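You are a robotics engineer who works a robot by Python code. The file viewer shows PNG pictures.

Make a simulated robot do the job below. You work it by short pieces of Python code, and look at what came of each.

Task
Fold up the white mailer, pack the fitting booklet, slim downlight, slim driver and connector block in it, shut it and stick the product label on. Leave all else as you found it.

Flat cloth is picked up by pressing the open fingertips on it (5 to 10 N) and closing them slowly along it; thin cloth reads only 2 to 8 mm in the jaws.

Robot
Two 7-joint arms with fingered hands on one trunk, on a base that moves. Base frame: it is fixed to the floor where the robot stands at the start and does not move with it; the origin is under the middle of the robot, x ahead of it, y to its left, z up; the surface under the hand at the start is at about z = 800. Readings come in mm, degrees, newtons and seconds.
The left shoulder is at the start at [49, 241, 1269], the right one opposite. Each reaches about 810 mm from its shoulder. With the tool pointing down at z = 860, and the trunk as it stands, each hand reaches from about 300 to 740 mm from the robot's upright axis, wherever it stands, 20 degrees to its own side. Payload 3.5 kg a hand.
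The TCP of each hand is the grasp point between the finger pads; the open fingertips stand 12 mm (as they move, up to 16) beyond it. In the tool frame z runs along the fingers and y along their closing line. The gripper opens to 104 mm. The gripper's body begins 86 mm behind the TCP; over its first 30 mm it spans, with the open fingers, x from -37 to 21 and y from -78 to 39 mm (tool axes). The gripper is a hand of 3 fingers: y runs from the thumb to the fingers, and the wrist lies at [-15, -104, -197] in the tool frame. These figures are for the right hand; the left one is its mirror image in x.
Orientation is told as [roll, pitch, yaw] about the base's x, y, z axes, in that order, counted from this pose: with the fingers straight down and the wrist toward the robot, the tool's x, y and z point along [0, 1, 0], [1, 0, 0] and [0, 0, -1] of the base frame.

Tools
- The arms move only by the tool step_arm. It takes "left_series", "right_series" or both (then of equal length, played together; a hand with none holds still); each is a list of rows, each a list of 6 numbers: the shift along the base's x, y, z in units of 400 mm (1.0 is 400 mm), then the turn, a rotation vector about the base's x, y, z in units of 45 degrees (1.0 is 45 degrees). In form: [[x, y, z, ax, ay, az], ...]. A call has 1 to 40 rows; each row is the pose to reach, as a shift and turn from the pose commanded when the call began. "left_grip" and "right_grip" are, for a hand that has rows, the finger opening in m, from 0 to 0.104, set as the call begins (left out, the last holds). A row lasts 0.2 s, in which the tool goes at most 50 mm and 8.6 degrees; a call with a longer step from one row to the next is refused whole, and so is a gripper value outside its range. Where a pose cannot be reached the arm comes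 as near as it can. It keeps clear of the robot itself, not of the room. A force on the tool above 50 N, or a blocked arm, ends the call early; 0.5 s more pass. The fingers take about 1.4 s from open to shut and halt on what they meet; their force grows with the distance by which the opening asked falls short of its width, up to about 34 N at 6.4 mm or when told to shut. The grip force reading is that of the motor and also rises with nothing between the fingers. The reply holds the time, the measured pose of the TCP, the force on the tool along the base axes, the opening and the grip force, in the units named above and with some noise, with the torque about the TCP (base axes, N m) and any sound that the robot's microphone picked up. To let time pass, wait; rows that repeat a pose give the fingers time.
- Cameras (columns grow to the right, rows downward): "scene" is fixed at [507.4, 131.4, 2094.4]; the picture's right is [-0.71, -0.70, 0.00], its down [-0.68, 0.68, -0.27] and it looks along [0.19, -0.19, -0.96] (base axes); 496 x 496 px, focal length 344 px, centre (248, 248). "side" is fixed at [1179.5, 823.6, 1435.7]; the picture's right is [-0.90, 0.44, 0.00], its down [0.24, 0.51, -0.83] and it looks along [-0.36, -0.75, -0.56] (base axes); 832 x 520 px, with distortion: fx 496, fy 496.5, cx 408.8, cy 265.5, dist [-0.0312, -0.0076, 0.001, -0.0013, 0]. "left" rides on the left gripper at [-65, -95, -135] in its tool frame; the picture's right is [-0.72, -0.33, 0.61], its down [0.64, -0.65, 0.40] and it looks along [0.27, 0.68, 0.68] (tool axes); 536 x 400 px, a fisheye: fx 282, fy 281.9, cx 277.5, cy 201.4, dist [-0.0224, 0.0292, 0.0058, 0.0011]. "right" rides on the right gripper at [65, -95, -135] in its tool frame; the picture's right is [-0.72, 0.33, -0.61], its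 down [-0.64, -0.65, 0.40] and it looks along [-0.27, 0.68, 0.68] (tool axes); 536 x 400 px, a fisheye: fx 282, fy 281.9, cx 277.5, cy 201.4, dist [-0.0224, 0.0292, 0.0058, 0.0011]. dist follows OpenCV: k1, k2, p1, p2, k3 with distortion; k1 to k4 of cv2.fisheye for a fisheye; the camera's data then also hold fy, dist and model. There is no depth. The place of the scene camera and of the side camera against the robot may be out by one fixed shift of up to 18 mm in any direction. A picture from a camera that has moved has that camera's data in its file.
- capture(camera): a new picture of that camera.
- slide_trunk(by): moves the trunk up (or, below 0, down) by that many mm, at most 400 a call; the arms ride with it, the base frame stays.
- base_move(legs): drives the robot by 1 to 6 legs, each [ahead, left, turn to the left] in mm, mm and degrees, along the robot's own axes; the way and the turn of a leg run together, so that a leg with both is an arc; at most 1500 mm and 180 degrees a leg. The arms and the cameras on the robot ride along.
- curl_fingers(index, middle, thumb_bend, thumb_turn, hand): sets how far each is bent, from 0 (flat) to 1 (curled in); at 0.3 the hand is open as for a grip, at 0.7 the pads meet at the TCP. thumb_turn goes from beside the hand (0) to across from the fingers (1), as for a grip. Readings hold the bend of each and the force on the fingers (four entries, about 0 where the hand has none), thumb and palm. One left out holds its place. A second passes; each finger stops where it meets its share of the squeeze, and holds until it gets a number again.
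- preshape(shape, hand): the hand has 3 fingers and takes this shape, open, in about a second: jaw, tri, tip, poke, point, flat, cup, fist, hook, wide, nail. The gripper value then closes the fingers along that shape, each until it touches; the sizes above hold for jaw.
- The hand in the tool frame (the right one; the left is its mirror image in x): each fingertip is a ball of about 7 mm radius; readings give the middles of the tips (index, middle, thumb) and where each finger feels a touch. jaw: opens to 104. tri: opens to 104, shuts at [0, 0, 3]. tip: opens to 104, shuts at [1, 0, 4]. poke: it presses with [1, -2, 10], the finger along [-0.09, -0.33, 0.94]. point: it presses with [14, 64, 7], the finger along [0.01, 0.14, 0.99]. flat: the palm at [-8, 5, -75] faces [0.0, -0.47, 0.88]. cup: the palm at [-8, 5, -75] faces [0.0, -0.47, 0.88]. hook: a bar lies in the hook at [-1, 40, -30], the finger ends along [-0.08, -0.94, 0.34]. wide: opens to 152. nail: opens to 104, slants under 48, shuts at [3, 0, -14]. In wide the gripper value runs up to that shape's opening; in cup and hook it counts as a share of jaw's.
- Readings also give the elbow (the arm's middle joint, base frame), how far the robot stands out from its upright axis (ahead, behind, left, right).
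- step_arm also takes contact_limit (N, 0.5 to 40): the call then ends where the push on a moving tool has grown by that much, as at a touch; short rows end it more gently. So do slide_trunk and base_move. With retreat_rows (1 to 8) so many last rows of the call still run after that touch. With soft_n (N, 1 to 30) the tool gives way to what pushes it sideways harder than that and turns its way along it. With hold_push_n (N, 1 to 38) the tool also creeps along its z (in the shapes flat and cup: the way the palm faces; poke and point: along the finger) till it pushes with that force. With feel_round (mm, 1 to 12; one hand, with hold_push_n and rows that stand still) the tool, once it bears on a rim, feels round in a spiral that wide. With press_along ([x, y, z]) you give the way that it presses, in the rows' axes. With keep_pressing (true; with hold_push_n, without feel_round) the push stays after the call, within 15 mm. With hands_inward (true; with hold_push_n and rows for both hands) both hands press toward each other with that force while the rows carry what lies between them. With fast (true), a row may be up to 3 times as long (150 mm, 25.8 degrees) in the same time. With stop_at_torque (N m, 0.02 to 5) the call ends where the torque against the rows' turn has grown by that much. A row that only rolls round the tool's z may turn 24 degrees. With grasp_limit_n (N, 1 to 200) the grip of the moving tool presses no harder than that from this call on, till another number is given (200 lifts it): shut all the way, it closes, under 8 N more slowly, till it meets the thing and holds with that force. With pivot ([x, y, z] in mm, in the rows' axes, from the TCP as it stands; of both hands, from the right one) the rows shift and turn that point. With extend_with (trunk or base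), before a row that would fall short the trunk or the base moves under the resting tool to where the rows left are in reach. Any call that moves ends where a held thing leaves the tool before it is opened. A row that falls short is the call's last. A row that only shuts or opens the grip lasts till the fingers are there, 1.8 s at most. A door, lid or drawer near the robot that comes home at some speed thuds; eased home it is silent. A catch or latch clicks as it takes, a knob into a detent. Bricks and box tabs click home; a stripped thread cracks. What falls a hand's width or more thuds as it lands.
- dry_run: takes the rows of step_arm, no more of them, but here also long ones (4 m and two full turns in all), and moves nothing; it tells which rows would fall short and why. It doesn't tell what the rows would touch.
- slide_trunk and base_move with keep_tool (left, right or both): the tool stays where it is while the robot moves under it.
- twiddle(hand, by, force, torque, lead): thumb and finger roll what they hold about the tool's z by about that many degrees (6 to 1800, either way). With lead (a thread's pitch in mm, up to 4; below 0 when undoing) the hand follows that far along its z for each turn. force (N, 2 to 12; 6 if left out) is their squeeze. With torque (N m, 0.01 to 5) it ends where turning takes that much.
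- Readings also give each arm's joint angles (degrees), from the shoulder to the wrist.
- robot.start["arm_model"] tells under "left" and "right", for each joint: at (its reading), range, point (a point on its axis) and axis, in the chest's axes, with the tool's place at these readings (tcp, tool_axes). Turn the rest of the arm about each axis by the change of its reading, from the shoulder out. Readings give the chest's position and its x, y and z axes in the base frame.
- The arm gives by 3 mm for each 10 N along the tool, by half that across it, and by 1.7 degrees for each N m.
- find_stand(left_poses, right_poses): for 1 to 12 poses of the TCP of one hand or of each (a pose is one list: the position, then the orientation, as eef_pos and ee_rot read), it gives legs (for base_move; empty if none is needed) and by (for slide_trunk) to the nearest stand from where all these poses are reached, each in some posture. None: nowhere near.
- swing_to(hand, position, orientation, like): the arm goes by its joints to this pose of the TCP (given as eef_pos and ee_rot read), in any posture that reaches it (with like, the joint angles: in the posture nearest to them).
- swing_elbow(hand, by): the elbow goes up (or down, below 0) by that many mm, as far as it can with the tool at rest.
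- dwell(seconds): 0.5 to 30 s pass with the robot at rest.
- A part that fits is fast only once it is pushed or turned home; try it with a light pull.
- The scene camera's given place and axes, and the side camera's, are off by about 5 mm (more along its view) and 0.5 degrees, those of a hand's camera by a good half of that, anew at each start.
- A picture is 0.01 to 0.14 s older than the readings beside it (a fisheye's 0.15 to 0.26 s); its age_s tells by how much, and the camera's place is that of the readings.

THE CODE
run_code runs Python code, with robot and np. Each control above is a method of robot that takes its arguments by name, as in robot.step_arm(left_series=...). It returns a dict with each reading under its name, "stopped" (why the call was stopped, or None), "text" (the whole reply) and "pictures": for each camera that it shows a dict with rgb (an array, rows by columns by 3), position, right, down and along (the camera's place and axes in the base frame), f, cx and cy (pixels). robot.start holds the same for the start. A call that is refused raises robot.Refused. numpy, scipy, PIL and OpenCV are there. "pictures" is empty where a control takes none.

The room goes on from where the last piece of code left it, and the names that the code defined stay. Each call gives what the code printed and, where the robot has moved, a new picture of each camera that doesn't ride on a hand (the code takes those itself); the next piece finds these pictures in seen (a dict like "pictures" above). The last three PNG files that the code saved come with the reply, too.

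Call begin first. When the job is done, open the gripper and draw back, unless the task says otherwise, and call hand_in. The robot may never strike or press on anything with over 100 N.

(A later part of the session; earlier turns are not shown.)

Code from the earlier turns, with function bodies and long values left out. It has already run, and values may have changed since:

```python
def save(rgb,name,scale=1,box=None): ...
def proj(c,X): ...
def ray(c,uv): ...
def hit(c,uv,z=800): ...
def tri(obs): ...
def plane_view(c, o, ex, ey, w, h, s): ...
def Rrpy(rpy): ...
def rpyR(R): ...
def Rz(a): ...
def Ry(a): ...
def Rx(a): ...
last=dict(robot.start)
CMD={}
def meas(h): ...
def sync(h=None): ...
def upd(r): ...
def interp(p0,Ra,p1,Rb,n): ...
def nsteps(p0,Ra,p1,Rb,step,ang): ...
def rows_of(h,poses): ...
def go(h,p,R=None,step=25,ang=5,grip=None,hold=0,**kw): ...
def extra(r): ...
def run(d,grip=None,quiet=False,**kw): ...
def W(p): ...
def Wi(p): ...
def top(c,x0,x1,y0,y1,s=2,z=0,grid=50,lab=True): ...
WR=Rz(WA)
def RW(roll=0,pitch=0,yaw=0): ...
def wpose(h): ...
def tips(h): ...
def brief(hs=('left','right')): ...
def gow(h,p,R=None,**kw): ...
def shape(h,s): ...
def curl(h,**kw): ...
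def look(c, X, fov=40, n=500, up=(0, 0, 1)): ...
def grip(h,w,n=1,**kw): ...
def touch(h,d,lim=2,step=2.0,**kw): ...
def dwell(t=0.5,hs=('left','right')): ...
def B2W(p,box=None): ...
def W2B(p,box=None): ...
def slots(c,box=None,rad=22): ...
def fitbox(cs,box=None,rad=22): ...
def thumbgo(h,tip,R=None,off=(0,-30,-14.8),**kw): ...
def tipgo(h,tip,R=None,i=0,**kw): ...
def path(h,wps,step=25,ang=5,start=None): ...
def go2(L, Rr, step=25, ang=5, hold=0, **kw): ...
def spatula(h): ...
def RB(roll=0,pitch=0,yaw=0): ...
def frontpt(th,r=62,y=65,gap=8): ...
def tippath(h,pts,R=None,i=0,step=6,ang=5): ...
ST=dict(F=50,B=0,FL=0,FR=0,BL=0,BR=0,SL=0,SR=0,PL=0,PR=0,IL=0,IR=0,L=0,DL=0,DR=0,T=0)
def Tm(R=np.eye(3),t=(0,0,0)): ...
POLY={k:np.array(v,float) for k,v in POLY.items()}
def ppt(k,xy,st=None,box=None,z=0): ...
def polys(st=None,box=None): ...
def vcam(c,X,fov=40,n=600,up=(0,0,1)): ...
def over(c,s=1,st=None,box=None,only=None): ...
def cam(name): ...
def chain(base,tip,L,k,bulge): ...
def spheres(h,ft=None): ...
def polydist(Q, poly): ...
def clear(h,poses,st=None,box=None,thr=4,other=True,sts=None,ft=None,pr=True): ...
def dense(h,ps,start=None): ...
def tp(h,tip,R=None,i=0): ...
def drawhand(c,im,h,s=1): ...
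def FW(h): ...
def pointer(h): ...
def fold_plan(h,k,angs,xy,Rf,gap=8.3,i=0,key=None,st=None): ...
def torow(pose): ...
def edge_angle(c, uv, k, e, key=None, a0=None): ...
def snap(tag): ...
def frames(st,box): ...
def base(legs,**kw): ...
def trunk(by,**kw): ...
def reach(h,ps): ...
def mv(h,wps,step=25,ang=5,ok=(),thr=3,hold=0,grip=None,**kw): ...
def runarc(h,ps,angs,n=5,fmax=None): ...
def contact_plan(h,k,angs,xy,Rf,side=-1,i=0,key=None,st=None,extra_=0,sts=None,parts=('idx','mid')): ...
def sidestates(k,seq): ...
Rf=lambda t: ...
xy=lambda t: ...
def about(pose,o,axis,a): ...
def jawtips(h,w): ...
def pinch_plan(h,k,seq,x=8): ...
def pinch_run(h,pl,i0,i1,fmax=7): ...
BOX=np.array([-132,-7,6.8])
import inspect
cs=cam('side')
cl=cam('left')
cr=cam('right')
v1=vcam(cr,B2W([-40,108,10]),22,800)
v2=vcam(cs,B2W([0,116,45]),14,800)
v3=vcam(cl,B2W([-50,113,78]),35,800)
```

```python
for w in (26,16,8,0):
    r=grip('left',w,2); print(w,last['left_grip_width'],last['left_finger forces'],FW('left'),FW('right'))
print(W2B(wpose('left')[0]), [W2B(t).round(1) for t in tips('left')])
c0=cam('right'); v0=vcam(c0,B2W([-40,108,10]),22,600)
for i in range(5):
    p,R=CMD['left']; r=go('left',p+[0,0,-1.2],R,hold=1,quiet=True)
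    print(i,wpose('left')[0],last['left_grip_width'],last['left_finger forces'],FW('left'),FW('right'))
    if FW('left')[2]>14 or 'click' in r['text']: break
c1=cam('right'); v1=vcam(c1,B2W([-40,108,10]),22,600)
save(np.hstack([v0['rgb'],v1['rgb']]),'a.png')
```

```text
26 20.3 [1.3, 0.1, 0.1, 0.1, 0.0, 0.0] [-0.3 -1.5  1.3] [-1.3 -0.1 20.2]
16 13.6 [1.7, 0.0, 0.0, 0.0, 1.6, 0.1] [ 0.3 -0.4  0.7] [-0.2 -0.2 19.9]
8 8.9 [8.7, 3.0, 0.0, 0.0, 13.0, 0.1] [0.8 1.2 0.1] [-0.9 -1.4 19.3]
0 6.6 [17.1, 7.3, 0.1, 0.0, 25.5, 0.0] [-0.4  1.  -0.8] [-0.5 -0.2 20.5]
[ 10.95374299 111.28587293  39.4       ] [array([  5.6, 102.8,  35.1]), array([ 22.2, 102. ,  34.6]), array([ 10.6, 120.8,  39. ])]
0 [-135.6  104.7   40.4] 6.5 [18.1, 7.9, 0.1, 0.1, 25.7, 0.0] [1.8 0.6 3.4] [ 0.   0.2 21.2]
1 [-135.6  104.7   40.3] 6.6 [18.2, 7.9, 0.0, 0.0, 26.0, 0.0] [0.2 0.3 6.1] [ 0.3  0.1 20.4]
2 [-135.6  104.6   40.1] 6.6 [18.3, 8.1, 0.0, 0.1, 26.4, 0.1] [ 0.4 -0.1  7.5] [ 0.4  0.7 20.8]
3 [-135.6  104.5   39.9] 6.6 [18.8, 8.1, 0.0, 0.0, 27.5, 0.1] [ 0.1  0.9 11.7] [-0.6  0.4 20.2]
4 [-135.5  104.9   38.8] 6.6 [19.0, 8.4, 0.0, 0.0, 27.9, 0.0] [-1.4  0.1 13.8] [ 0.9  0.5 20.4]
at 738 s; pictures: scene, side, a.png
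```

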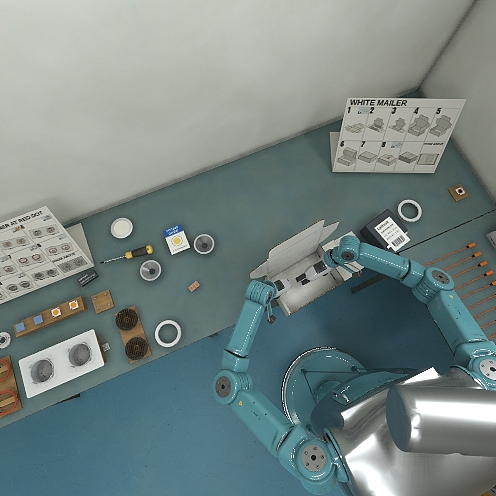

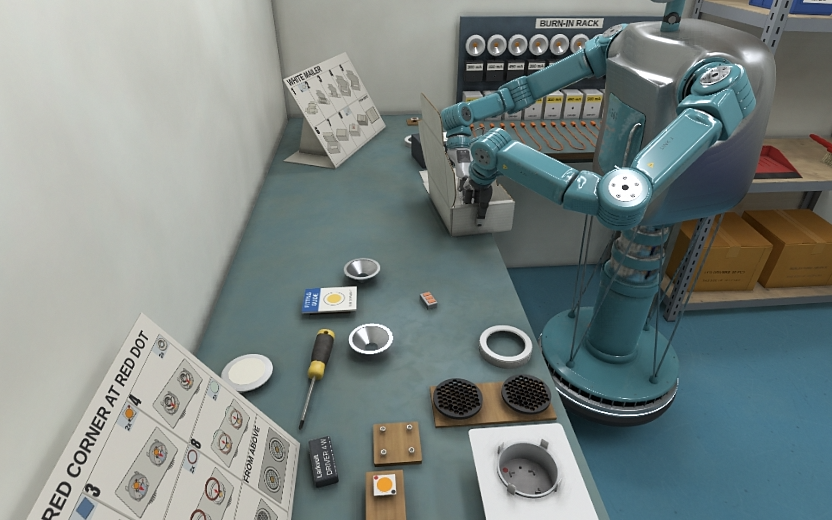

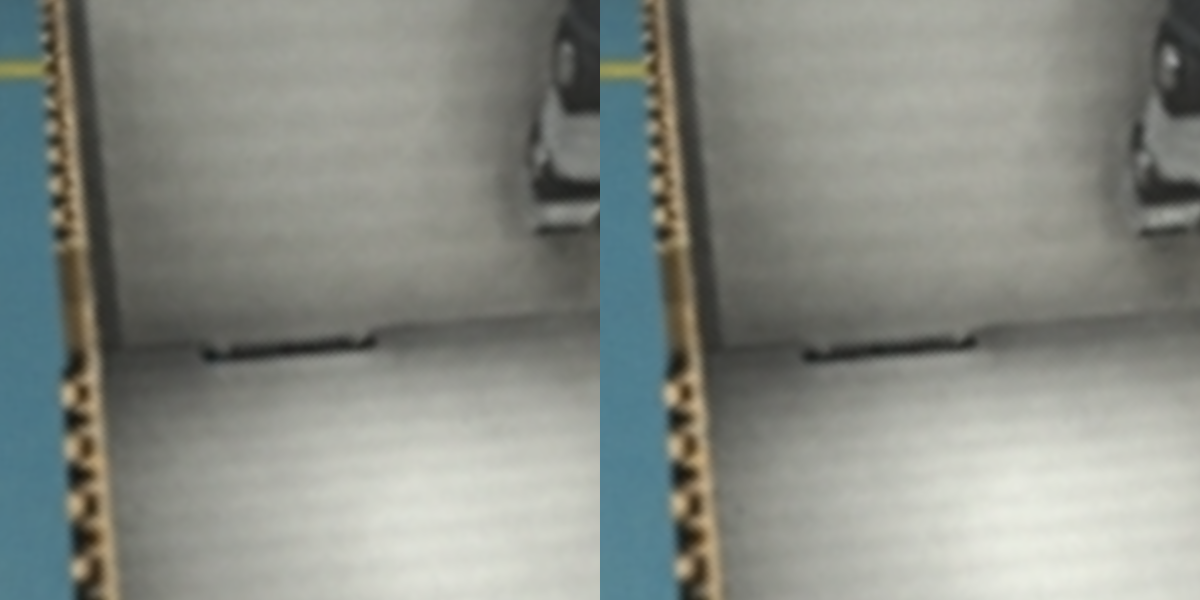

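```python
print(r['text'])
p,R=CMD['left']; go('left',p+[0,0,5],R,quiet=True)
r=grip('left',16,3); print(last['left_grip_width'],last['left_finger forces'],FW('left'))
R=RB(0,-18,-86)
def ppose(x,y,z,R): return W(B2W([x,y,z])-WR.T@R@np.array([0,-0.5,3.4]))
print(reach('left',[(ppose(12,111.8,z,R),R) for z in (35,12)]))
print(clear('left',[(ppose(12,111.8,z,R),R) for z in (35,12)],thr=6))
nm,C,rr=spheres('left'); print([(n,c.round(0).tolist(),float(x)) for n,c,x in zip(nm,C,rr)])
```

```text
time: 738.0
left_eef_pos: [553.4, -70.2, 838.8]
left_ee_rot: [0.5, 9.3, -100.6]
left_ft_force: [-1.3, 0.6, 13.8]
left_wrist_torque: [-0.07, 0.04, -0.02]
left_grip_width: 6.6
left_gripper_force: 30.2
left_shape: jaw
left_bend: [0.7, 0.69, 0.68, 1.0]
left_finger forces: [19.0, 8.4, 0.0, 0.0, 27.9, 0.0]
left_fingertips: [[-6.0, 8.7, 2.9], [10.2, 10.1, 3.0], [0.3, -9.3, 2.0]]
left_touch: [[-6.1, 4.6, 3.6], [11.9, 5.7, 2.5], [0.2, -3.7, 0.8]]
left_joint angles: [61.2, 29.0, -54.9, 87.6, 71.6, -77.6, -34.4]
left_elbow: [450.3, 241.9, 1010.7]
right_eef_pos: [504.6, -213.3, 815.0]
right_ee_rot: [-0.5, -0.2, 69.8]
right_ft_force: [1.0, 0.1, 20.4]
right_wrist_torque: [-0.02, 0.11, -0.08]
right_grip_width: 50.5
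right_gripper_force: 0.3
right_shape: jaw
right_bend: [0.51, 0.49, 0.51, 1.0]
right_finger forces: [6.4, 2.6, 0.1, 0.1, 10.9, 0.0]
right_fingertips: [[6.3, 32.2, 4.0], [-10.6, 35.0, 3.7], [0.4, -31.6, 2.8]]
right_touch: [[9.3, 34.2, 11.5], [-6.9, 33.9, 11.8], [4.5, -34.7, 10.7]]
right_joint angles: [64.9, 20.8, -63.5, 74.5, 84.1, -67.0, -51.3]
right_elbow: [217.6, -408.1, 1013.7]
left joints allow a turn about the tool's z of: [80.0, -110.0]
trunk travel left (down, up): [-264.0, 490.0]
robot x, y, heading: [32.0, 12.7, -21.5]
stands out: [585.0, 240.0, 443.0, 400.0]
chest position: [83.1, -9.0, 1170.8]
chest axes: [[0.9193, -0.3617, -0.1554], [0.3661, 0.9306, 0.0], [0.1446, -0.0569, 0.9879]]
17.8 [0.9, 0.5, 0.1, 0.0, 0.0, 0.1] [-0.2 -1.2  0.8]
every row is in reach
  clearance left {'BL': (1.0, 'idxP', 1), 'SL': (-1.2, 'thD', 0), 'IL': (-8.0, 'midD', 1), 'floor': (1.9, 'thD', 1), 'PL': (-5.8, 'idxP', 1), 'table': (1.4, 'thD', 1)} of 2
{'BL': (1.0, 'idxP', 1), 'SL': (-1.2, 'thD', 0), 'IL': (-8.0, 'midD', 1), 'floor': (1.9, 'thD', 1), 'PL': (-5.8, 'idxP', 1), 'table': (1.4, 'thD', 1)}
[(np.str_('idxP'), [-6.0, 24.0, -86.0], 12.0), (np.str_('idxP'), [-6.0, 26.0, -78.0], 11.666666666666666), (np.str_('idxP'), [-6.0, 27.0, -70.0], 11.333333333333334), (np.str_('idxP'), [-6.0, 29.0, -63.0], 11.0), (np.str_('idxP'), [-6.0, 31.0, -55.0], 10.666666666666666), (np.str_('idxP'), [-6.0, 32.0, -47.0], 10.333333333333334), (np.str_('idxP'), [-6.0, 34.0, -39.0], 10.0), (np.str_('idxM'), [-6.0, 34.0, -39.0], 9.0), (np.str_('idxM'), [-6.0, 32.0, -33.0], 8.875), (np.str_('idxM'), [-6.0, 31.0, -27.0], 8.75), (np.str_('idxM'), [-6.0, 29.0, -20.0], 8.625), (np.str_('idxM'), [-6.0, 27.0, -14.0], 8.5), (np.str_('idxD'), [-6.0, 27.0, -14.0], 8.0), (np.str_('idxD'), [-6.0, 24.0, -10.0], 7.75),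 (np.str_('idxD'), [-6.0, 21.0, -6.0], 7.5), (np.str_('idxD'), [-6.0, 18.0, -1.0], 7.25), (np.str_('idxD'), [-6.0, 15.0, 3.0], 7.0), (np.str_('palm'), [-6.0, 24.0, -86.0], 13.0), (np.str_('palm'), [-6.0, 17.0, -92.0], 13.636363636363637), (np.str_('palm'), [-6.0, 10.0, -98.0], 14.272727272727273), (np.str_('palm'), [-6.0, 2.0, -103.0], 14.909090909090908), (np.str_('palm'), [-5.0, -5.0, -109.0], 15.545454545454545), (np.str_('palm'), [-5.0, -12.0, -115.0], 16.181818181818183), (np.str_('palm'), [-5.0, -19.0, -121.0], 16.818181818181817), (np.str_('palm'), [-5.0, -26.0, -127.0], 17.454545454545453), (np.str_('palm'), [-5.0, -33.0, -133.0], 18.09090909090909), (np.str_('palm'), [-5.0, -41.0, -138.0], 18.727272727272727), (np.str_('palm'), [-4.0, -48.0, -144.0], 19.363636363636363), (np.str_('palm'), [-4.0, -55.0, -150.0], 20.0), (np.str_('midP'), [15.0, 27.0, -85.0], 12.0), (np.str_('midP'), [15.0, 30.0, -78.0], 11.714285714285714), (np.str_('midP'), [14.0, 32.0, -71.0], 11.428571428571429), (np.str_('midP'), [14.0, 35.0, -65.0], 11.142857142857142), (np.str_('midP'), [14.0, 37.0, -58.0], 10.857142857142858), (np.str_('midP'), [14.0, 40.0, -51.0], 10.571428571428571), (np.str_('midP'), [13.0, 42.0, -44.0], 10.285714285714286), (np.str_('midP'), [13.0, 45.0, -37.0], 10.0), (np.str_('midM'), [13.0, 45.0, -37.0], 9.0), (np.str_('midM'), [13.0, 42.0, -31.0], 8.875), (np.str_('midM'), [12.0, 40.0, -24.0], 8.75), (np.str_('midM'), [12.0, 37.0, -18.0], 8.625), (np.str_('midM'), [12.0, 34.0, -11.0], 8.5), (np.str_('midD'), [12.0, 34.0, -11.0], 8.0), (np.str_('midD'), [12.0, 30.0, -8.0], 7.75), (np.str_('midD'), [11.0, 26.0, -4.0], 7.5), (np.str_('midD'), [11.0, 21.0, -0.0], 7.25), (np.str_('midD'), [11.0, 17.0, 3.0], 7.0), (np.str_('palm'), [15.0, 27.0, -85.0], 13.0), (np.str_('palm'),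 [16.0, 20.0, -91.0], 13.636363636363637), (np.str_('palm'), [16.0, 12.0, -97.0], 14.272727272727273), (np.str_('palm'), [17.0, 5.0, -103.0], 14.909090909090908), (np.str_('palm'), [17.0, -3.0, -109.0], 15.545454545454545), (np.str_('palm'), [18.0, -10.0, -115.0], 16.181818181818183), (np.str_('palm'), [18.0, -18.0, -120.0], 16.818181818181817), (np.str_('palm'), [19.0, -25.0, -126.0], 17.454545454545453), (np.str_('palm'), [19.0, -33.0, -132.0], 18.09090909090909), (np.str_('palm'), [20.0, -40.0, -138.0], 18.727272727272727), (np.str_('palm'), [20.0, -48.0, -144.0], 19.363636363636363), (np.str_('palm'), [21.0, -55.0, -150.0], 20.0), (np.str_('thM'), [-2.0, -33.0, -110.0], 19.0), (np.str_('thM'), [-2.0, -33.0, -100.0], 17.8), (np.str_('thM'), [-2.0, -33.0, -89.0], 16.6), (np.str_('thM'), [-1.0, -32.0, -79.0], 15.399999999999999), (np.str_('thM'), [-1.0, -32.0, -68.0], 14.2), (np.str_('thM'), [-1.0, -32.0, -58.0], 13.0), (np.str_('thP'), [-1.0, -32.0, -58.0], 11.0), (np.str_('thP'), [-1.0, -30.0, -50.0], 10.8), (np.str_('thP'), [-1.0, -29.0, -43.0], 10.6), (np.str_('thP'), [-0.0, -27.0, -35.0], 10.4), (np.str_('thP'), [-0.0, -25.0, -28.0], 10.2), (np.str_('thP'), [-0.0, -24.0, -20.0], 10.0), (np.str_('thD'), [-0.0, -24.0, -20.0], 8.5), (np.str_('thD'), [0.0, -21.0, -14.0], 8.25), (np.str_('thD'), [0.0, -18.0, -9.0], 8.0), (np.str_('thD'), [0.0, -16.0, -3.0], 7.75), (np.str_('thD'), [0.0, -13.0, 3.0], 7.5), (np.str_('wrist'), [15.0, -72.0, -162.0], 42.0), (np.str_('wrist'), [15.0, -104.0, -197.0], 45.0), (np.str_('cam'), [-70.0, -104.0, -144.0], 20.0), (np.str_('cam'), [-62.0, -101.0, -147.0], 18.666666666666668), (np.str_('cam'), [-53.0, -98.0, -149.0], 17.333333333333332), (np.str_('cam'), [-45.0, -94.0, -152.0], 16.0), (np.str_('cam'), [-37.0, -91.0, -155.0], 14.666666666666668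), (np.str_('cam'), [-28.0, -88.0, -157.0], 13.333333333333334), (np.str_('cam'), [-20.0, -85.0, -160.0], 12.0)]
at 741 s; pictures: scene, side
```

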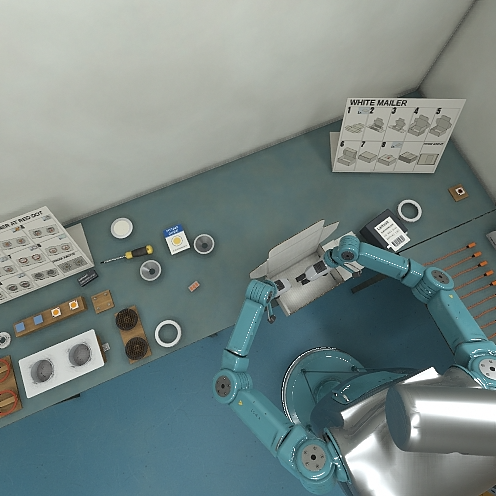

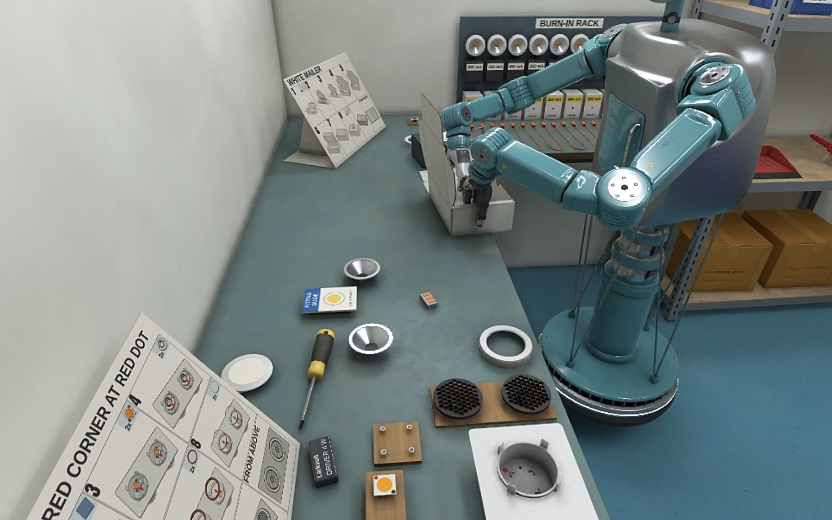

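```python
def st_(h='left'):
    oh='right' if h=='left' else 'left'
    print(W2B(wpose(h)[0]).round(1),wpose(h)[1],'w',last[h+'_grip_width'],last[h+'_finger forces'],FW(h),FW(oh))
for z,pit in ((36,3),(30,-3),(25,-6),(21,-8),(18,-8),(15.5,-8),(13.5,-8)):
    R=RB(0,pit,-88); r=go('left',ppose(12,112.3,z,R),R,step=4,ang=3,quiet=True); st_()
    if FW('left')[2]>8 or max(last['left_finger forces'])>6: break
print(last['left_touch'])
cr=cam('right'); cl=cam('left'); cs=cam('side')
save(np.hstack([vcam(cr,B2W([0,108,50]),40,700)['rgb'],vcam(cl,B2W([0,112,60]),60,700)['rgb']]),'a.png')
```

```text
[ 13.8 112.   40.5] [  0.    2.8 -81.3] w 17.2 [1.2, 0.1, 0.0, 0.1, 0.0, 0.0] [-0.3 -0.6  0.1] [-1.2  0.7 20.5]
[ 13.  110.9  34.2] [  0.3  -3.2 -81.3] w 14.5 [0.6, 0.9, 0.0, 0.0, 0.0, 0.1] [ 0.  -1.4  1.1] [-0.6  0.1 20.9]
[ 12.7 111.   30.2] [  0.3  -5.9 -81.4] w 15.3 [0.0, 1.1, 0.0, 0.0, 0.0, 0.0] [ 0.9 -1.5  0.9] [ 0.5  0.2 20.7]
[ 13.6 111.5  25.3] [  0.1  -8.  -80.8] w 14.9 [0.1, 0.9, 0.0, 0.1, 0.1, 0.0] [ 1.5 -1.3  1.1] [ 0.3 -1.  20.2]
[ 13.6 111.9  22. ] [  0.2  -8.  -80.8] w 14.9 [0.1, 1.1, 0.1, 0.1, 0.1, 0.0] [-0.4 -1.8 -0.4] [ 0.1  0.2 20.2]
[ 13.4 112.8  19.7] [  0.2  -7.9 -80.8] w 14.8 [0.1, 1.1, 0.1, 0.0, 0.1, 0.0] [-0.1 -1.7 -0.4] [ 0.4 -0.5 19.7]
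[ 12.8 113.1  18.3] [  0.2  -8.  -80.8] w 14.8 [0.3, 1.1, 0.0, 0.0, 0.1, 0.1] [ 0.3 -1.3 -0.1] [-1.  -0.3 20. ]
[None, [10.7, 6.3, 2.5], None]
at 746 s; pictures: scene, side, a.png
```

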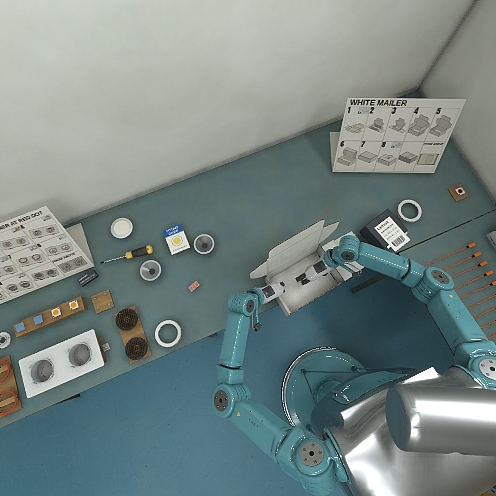

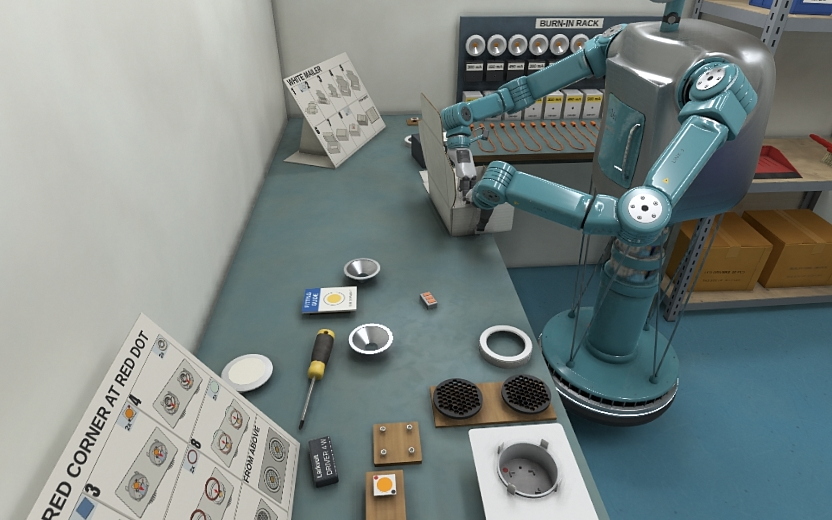

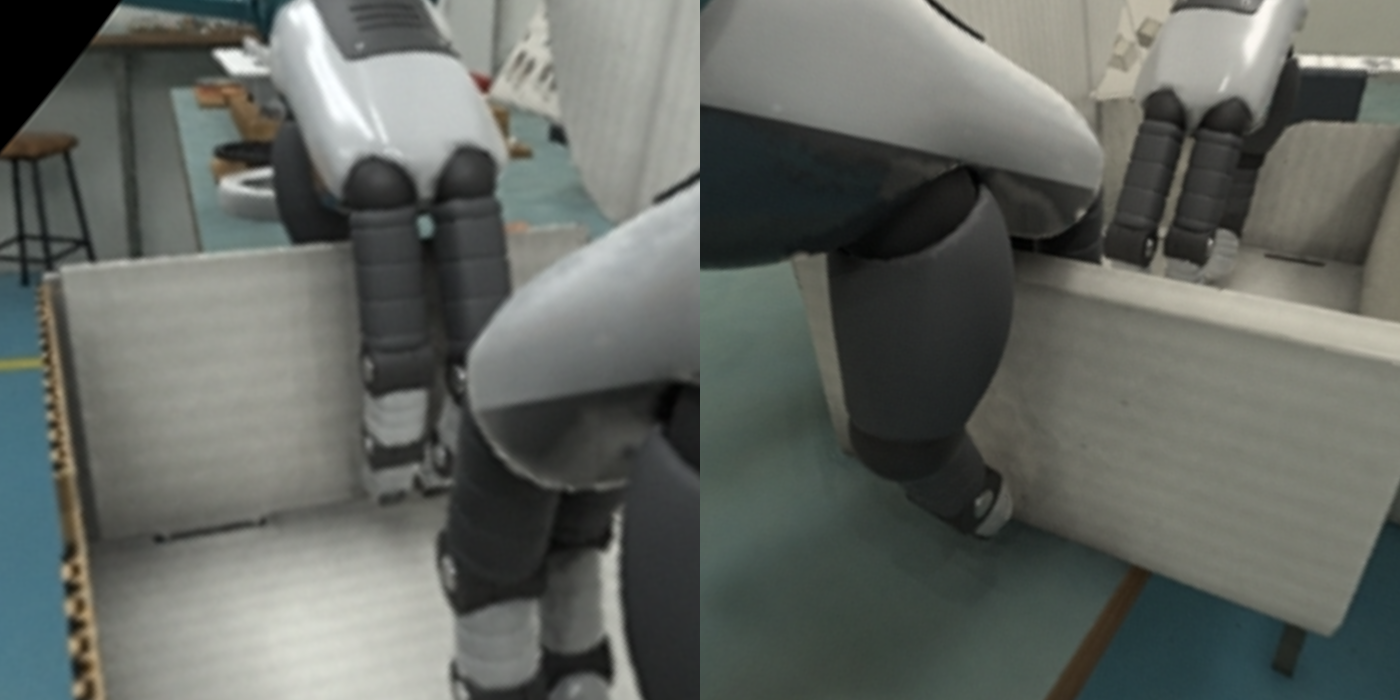

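```python
print([W2B(t).round(1) for t in tips('left')])
R=RB(0,-4,-88); r=go('left',ppose(12,112,13,R),R,step=4,ang=3,quiet=True); st_()
for w in (6,0):
    r=grip('left',w,2); st_()
print([W2B(t).round(1) for t in tips('left')], last['left_touch'])
cr=cam('right'); cl=cam('left')
save(np.hstack([vcam(cr,B2W([-40,108,10]),22,700)['rgb'],vcam(cl,B2W([10,112,84]),40,700)['rgb']]),'a.png')
```

```text
[array([ 6.8, 99.2, 16.4]), array([ 24. , 100.8,  17.8]), array([ 12.8, 125.5,  13.9])]
[ 12.9 111.6  16.6] [  0.2  -4.1 -81.1] w 14.1 [0.0, 1.0, 0.1, 0.0, 0.1, 0.0] [ 0.2 -1.4  0.2] [-0.4 -0.6 20.7]
[ 14.1 113.   16.7] [  0.3  -4.1 -81.1] w 8.9 [16.3, 6.8, 0.0, 0.1, 21.9, 0.0] [ 2.5 -2.1 -0.3] [-1.4 -0.9 21.8]
[ 12.  112.3  16.7] [  0.2  -4.1 -81.1] w 6.7 [16.3, 8.8, 0.0, 0.1, 25.9, 0.0] [-2.1  0.   0.2] [-0.7  0.4 20.9]
[array([  6.5, 102.6,  14.9]), array([ 24.2, 102.9,  14.7]), array([ 10.6, 120.2,  13.5])] [[-6.6, 4.9, 3.0], [12.3, 6.0, 3.2], [-0.4, -4.3, 1.8]]
at 749 s; pictures: scene, side, a.png
```

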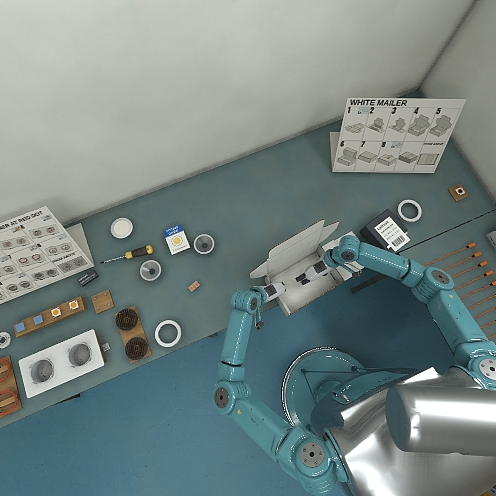

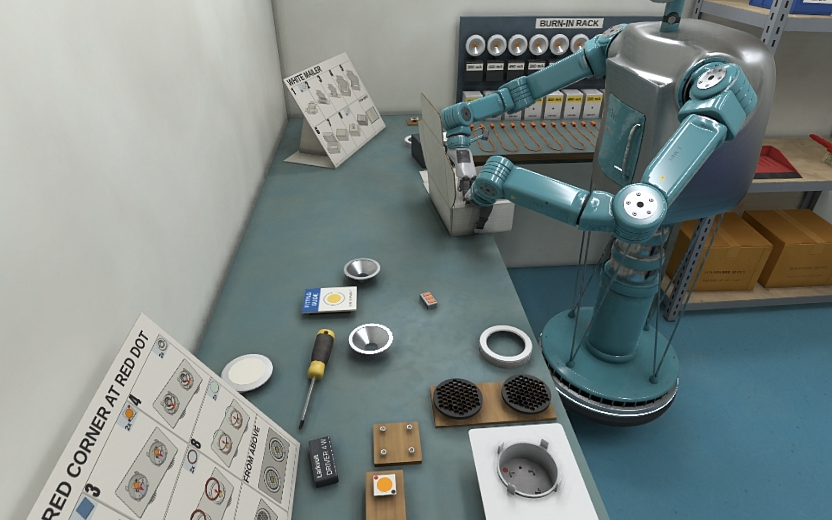

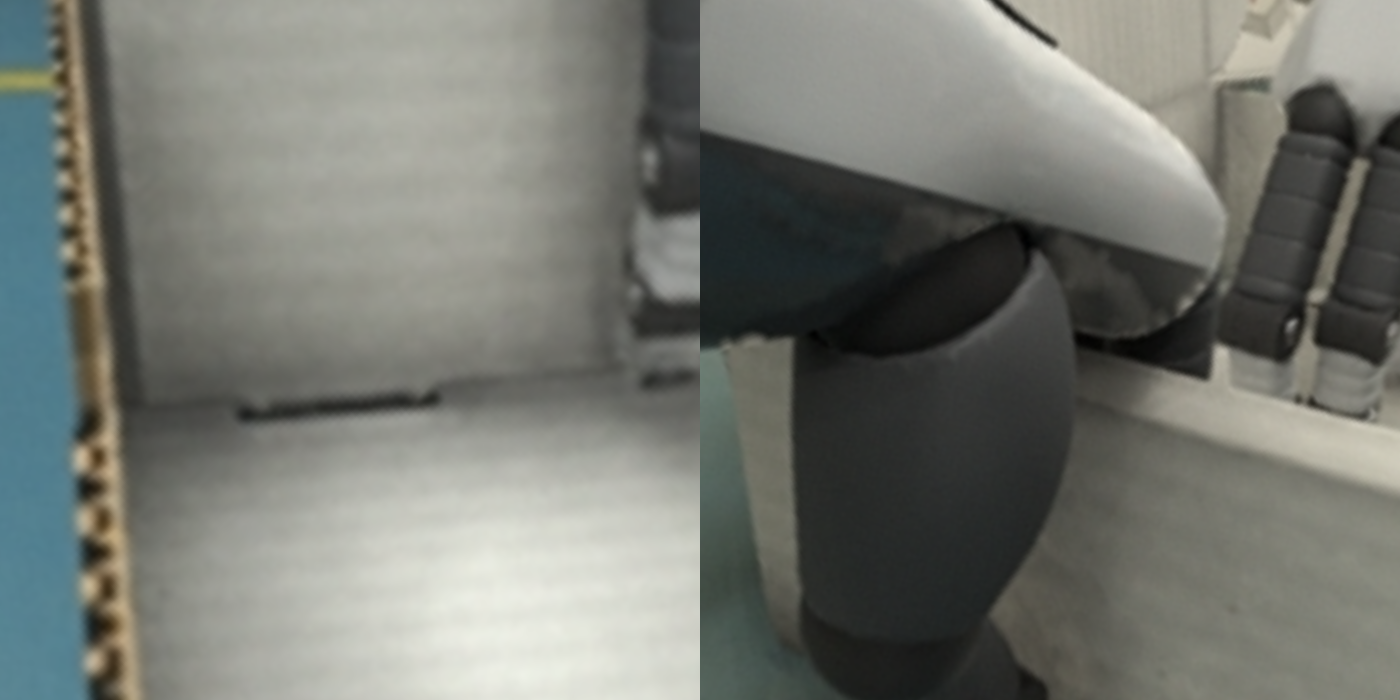

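```python
r=grip('left',15,3); st_()
for z,pit in ((13,-8),(13,-12),(13,-16),(13,-19),(11.5,-19),(10,-19)):
    R=RB(0,pit,-88); r=go('left',ppose(12,113,z,R),R,step=4,ang=3,quiet=True); st_()
    if FW('left')[2]>8 or max(last['left_finger forces'])>6: break
print([W2B(t).round(1) for t in tips('left')], last['left_touch'])
cr=cam('right'); cl=cam('left')
save(np.hstack([vcam(cr,B2W([-40,108,10]),22,700)['rgb'],vcam(cl,B2W([10,112,84]),40,700)['rgb']]),'a.png')
```

```text
[ 13.9 111.3  15.6] [  0.2  -4.1 -81.1] w 19.6 [0.6, 0.6, 0.0, 0.0, 0.0, 0.0] [ 0.2 -0.6 -1.1] [ 0.  -0.9 20.7]
[ 14.2 113.   16.8] [  0.1  -8.  -81.2] w 15.8 [0.9, 0.4, 0.1, 0.0, 0.0, 0.1] [ 0.1 -1.4  0.3] [-0.2 -0.2 21. ]
[ 12.5 112.6  17.1] [  0.  -11.9 -81.1] w 16.1 [0.9, 0.4, 0.0, 0.1, 0.0, 0.1] [ 1.6 -1.2 -0.6] [ 0.3 -0.2 21.1]
[ 13.6 112.3  16.3] [  0.1 -16.1 -81.1] w 16.2 [3.0, 0.5, 0.0, 0.0, 0.1, 0.1] [ 0.1 -3.2 -0.3] [ 0.1  1.4 19.7]
[ 12.1 111.5  16.4] [  0.1 -18.3 -81.3] w 18.9 [7.3, 0.9, 0.0, 0.0, 0.7, 0.1] [ 0.2 -8.4  1.4] [ 0.1  0.8 21. ]
[array([ 7.1, 97.4, 18.3]), array([24.3, 95.7, 17.2]), array([ 11.3, 123.2,  10.5])] [[-10.4, 24.0, -61.1], [12.4, 8.9, 1.7], [0.2, -6.4, 2.5]]
at 754 s; pictures: scene, side, a.png
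```

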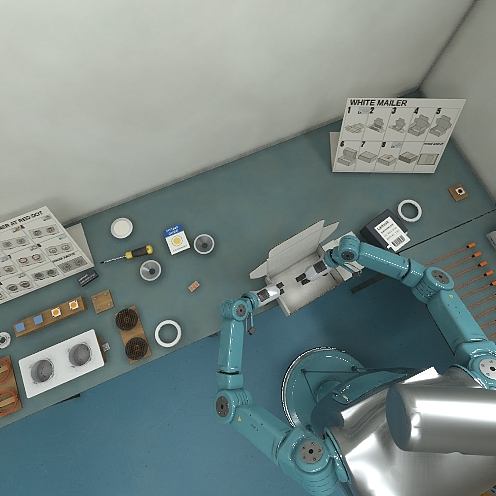

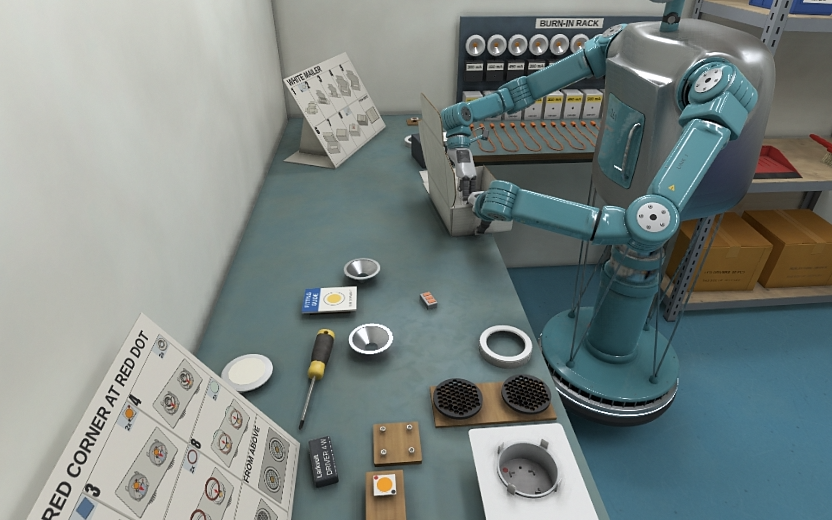

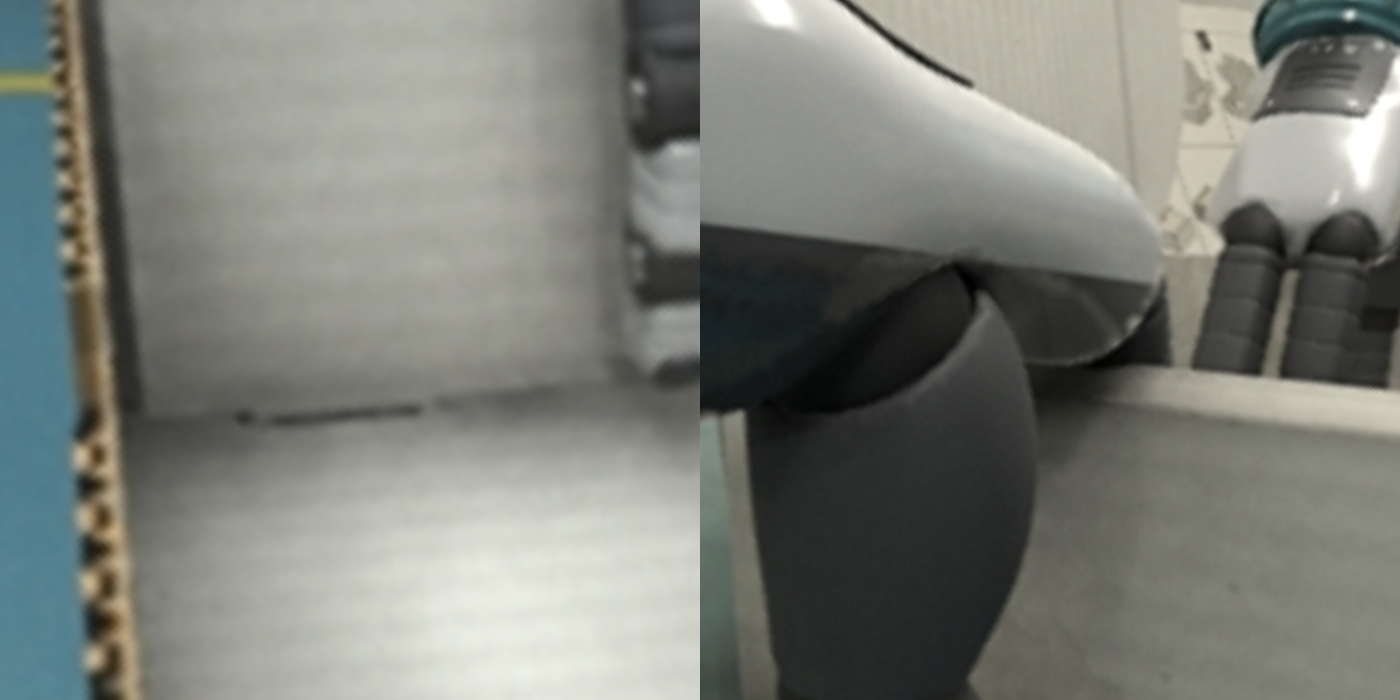

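```python
for z,pit in ((13,-13),(11,-13),(9.5,-13),(8,-13),(6.5,-13),(5,-13)):
    R=RB(0,pit,-88); r=go('left',ppose(12,113.5,z,R),R,step=4,ang=3,quiet=True); st_(); print('    ',last['left_touch'])
    if FW('left')[2]>12 or max(last['left_finger forces'][:5])>6: break
print([W2B(t).round(1) for t in tips('left')], last['left_touch'])
cr=cam('right'); cl=cam('left')
save(np.hstack([vcam(cr,B2W([-40,108,10]),22,700)['rgb'],vcam(cl,B2W([10,112,84]),40,700)['rgb']]),'a.png')
```

```text
[ 12.9 114.4  17.7] [  0.3 -12.8 -81. ] w 15.9 [0.6, 0.6, 0.1, 0.0, 0.1, 0.1] [-0.5 -1.4  0. ] [-0.3 -0.3 21.2]
     [[-5.9, 7.4, 1.1], [11.2, 7.7, 2.1], None]
  >> stopped in row 1 (left hand): the held thing left the tool; the commanded pose is now the measured one
STOPPED stopped in row 1 (left hand): the held thing left the tool; the commanded pose is now the measured one
[ 15.2 113.6  15.6] [  0.2 -12.9 -81. ] w 12.9 [0.3, 0.5, 0.1, 0.0, 0.0, 0.0] [ 0.9 -1.   0.4] [ 0.4 -0.1  1.8]
     [[-6.0, 8.7, 3.3], [11.5, 9.0, 3.7], None]
[ 12.1 113.2  16.9] [  0.4 -13.  -81. ] w 15.8 [0.4, 0.5, 0.0, 0.0, 3.4, 0.0] [1.2 0.2 3.8] [-1.1 -0.4  1.4]
     [[-6.6, 7.3, 2.7], [10.4, 8.9, 2.5], [-3.3, -18.6, 11.9]]
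[ 12.4 112.9  16.8] [  0.4 -12.9 -81. ] w 14.9 [0.0, 0.7, 0.0, 0.0, 6.5, 0.0] [-0.1  1.7  6.4] [ 0.7 -0.2  2.5]
     [None, [10.6, 8.3, 3.3], [-3.4, -18.7, 12.2]]
[array([ 6.7, 97.4, 16.3]), array([24. , 98.9, 15.4]), array([ 11.9, 126.7,  10. ])] [None, [10.6, 8.3, 3.3], [-3.4, -18.7, 12.2]]
at 757 s; pictures: scene, side, a.png
```

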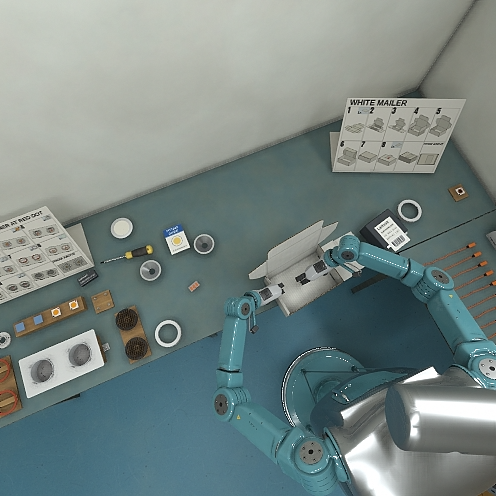

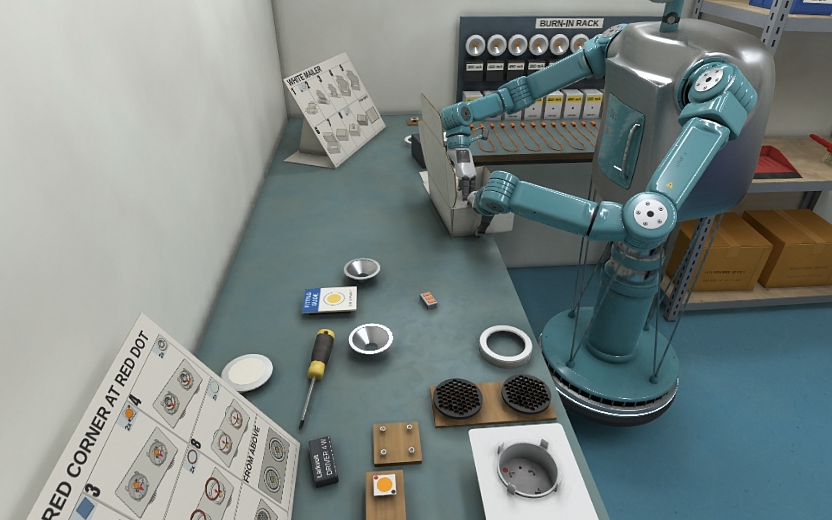

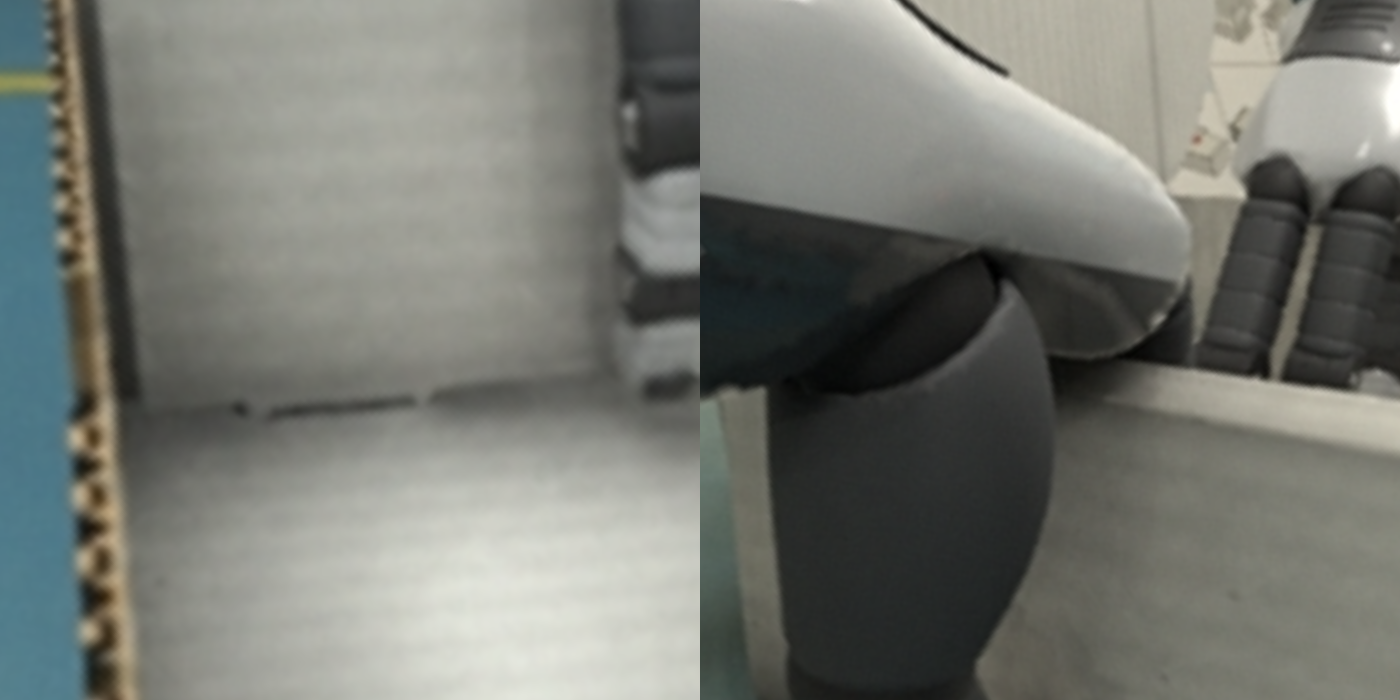

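```python
sync('right'); p,R=CMD['right']; go('right',p+[0,0,-9],R,step=3,quiet=True); print(FW('right'))
def run(d,grip=None,quiet=False,**kw):
    n=max(len(v) for v in d.values())
    d={h:list(v)+[v[-1]]*(n-len(v)) for h,v in d.items()}
    for i in range(0,n,40):
        a=dict(kw)
        for h,v in d.items():
            a[h+'_series']=rows_of(h,v[i:i+40])
            if grip and grip.get(h) is not None and i==0: a[h+'_grip']=grip[h]/1000
        r=upd(robot.step_arm(**a)); extra(r)
        for h,v in d.items():
            tgt=v[i:i+40][-1]
            if r['stopped'] or 'hold_push_n' in kw or 'soft_n' in kw or np.linalg.norm(meas(h)[0]-tgt[0])>10: sync(h)
            else: CMD[h]=tgt
        if r['stopped']:
            for h in ('left','right'):
                if h not in d and 'left the tool' in str(r['stopped']): sync(h)
            print('STOPPED',r['stopped']); break
    if not quiet: brief(list(d))
    return r
R=RB(0,5,-88); r=go('left',ppose(12,113,38,R),R,step=6,ang=4,quiet=True); st_()
shape('left','nail'); st_(); print(last['left_fingertips'],last['left_bend'])
cr=cam('right'); cl=cam('left')
save(np.hstack([vcam(cr,B2W([0,90,50]),45,700)['rgb'],vcam(cl,B2W([0,100,60]),75,700)['rgb']]),'a.png')
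```

```text
[-1.2 -0.3 20. ]
[  9.5 111.6  43.6] [  0.    4.9 -81.3] w 15.1 [0.4, 0.8, 0.1, 0.1, 0.0, 0.0] [ 0.2 -0.  -0.4] [-2.2 -0.7 19.6]
[  9.3 112.5  43.9] [  0.    4.9 -81.4] w 93.2 [0.0, 2.4, 0.1, 0.0, 0.0, 0.0] [ 1.1 -2.8  0.2] [-1.3  1.6 18.3]
[[-0.7, 58.2, 2.8], [8.1, -2.6, -44.4], [0.4, -58.3, 2.3]] [0.31, 0.91, 0.33, 0.97]
at 762 s; pictures: scene, side, a.png
```

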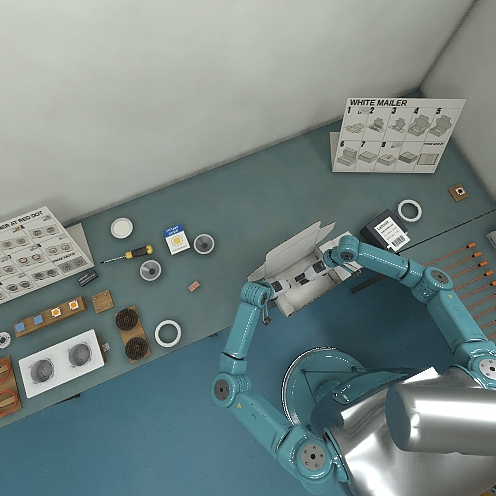

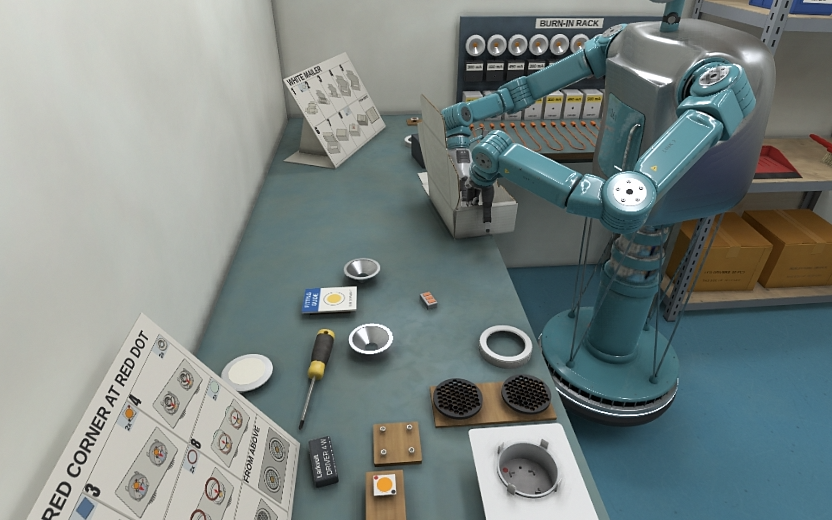

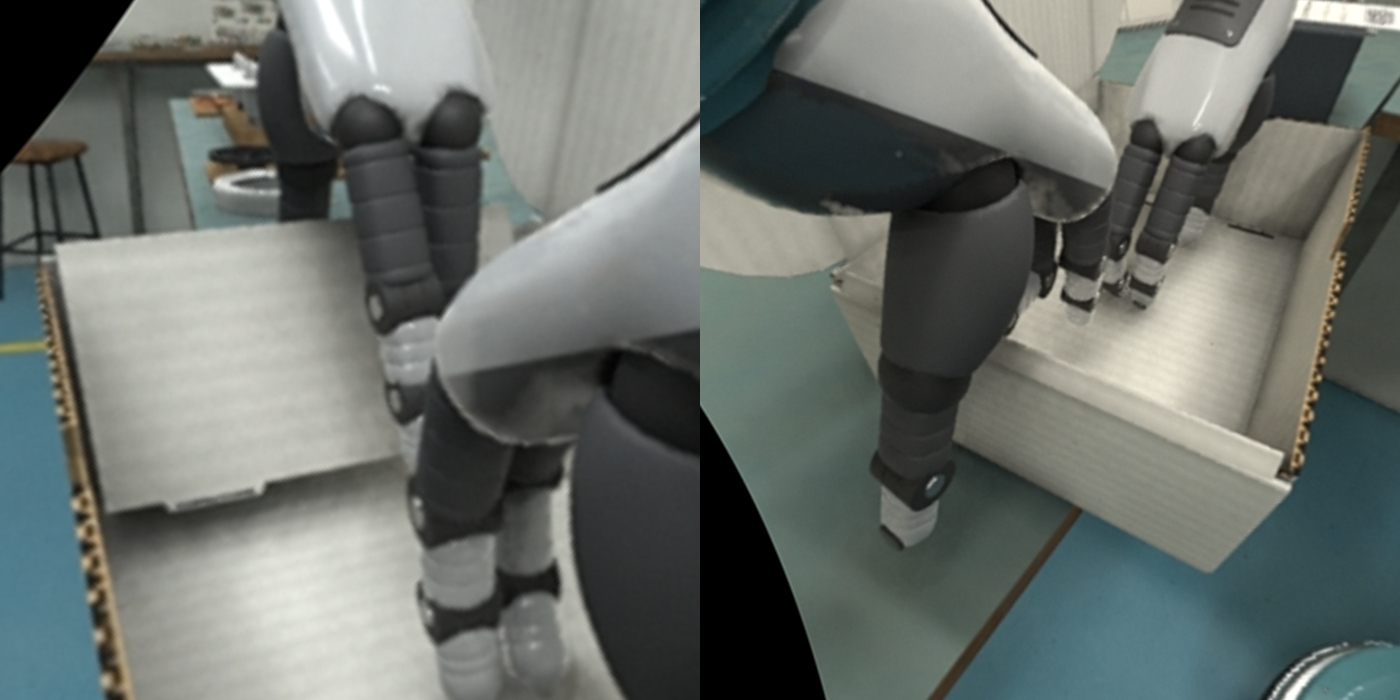

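```python
print(last['left_touch'],[W2B(t).round(1) for t in tips('left')])
def t2b(h,q): 
    p,R=meas(h); return W2B(Wi(p+R@np.array(q))).round(1)
print([t2b('left',q) for q in last['left_touch'] if q])
cs=cam('side'); v2=vcam(cs,B2W([0,116,45]),14,700)
save(np.hstack([v2['rgb'],over(v2,only=['SL','B','F','PL'])]),'b.png')
v=vcam(cl,B2W([0,100,60]),75,800); v3=vcam(cr,B2W([-30,0,30]),100,800)
save(np.hstack([over(v,only=['SL','F','floor','FR']),over(v3,only=['SL','F','floor','FR'])]),'a.png')
```

```text
[None, [9.6, 0.1, -24.0], None] [array([10.4, 54.8, 36.1]), array([ 17.4, 111.6,  88.4]), array([  7.9, 170.8,  46.6])]
[array([ 19. , 110.7,  67.8])]
at 764 s; pictures: b.png, a.png
```

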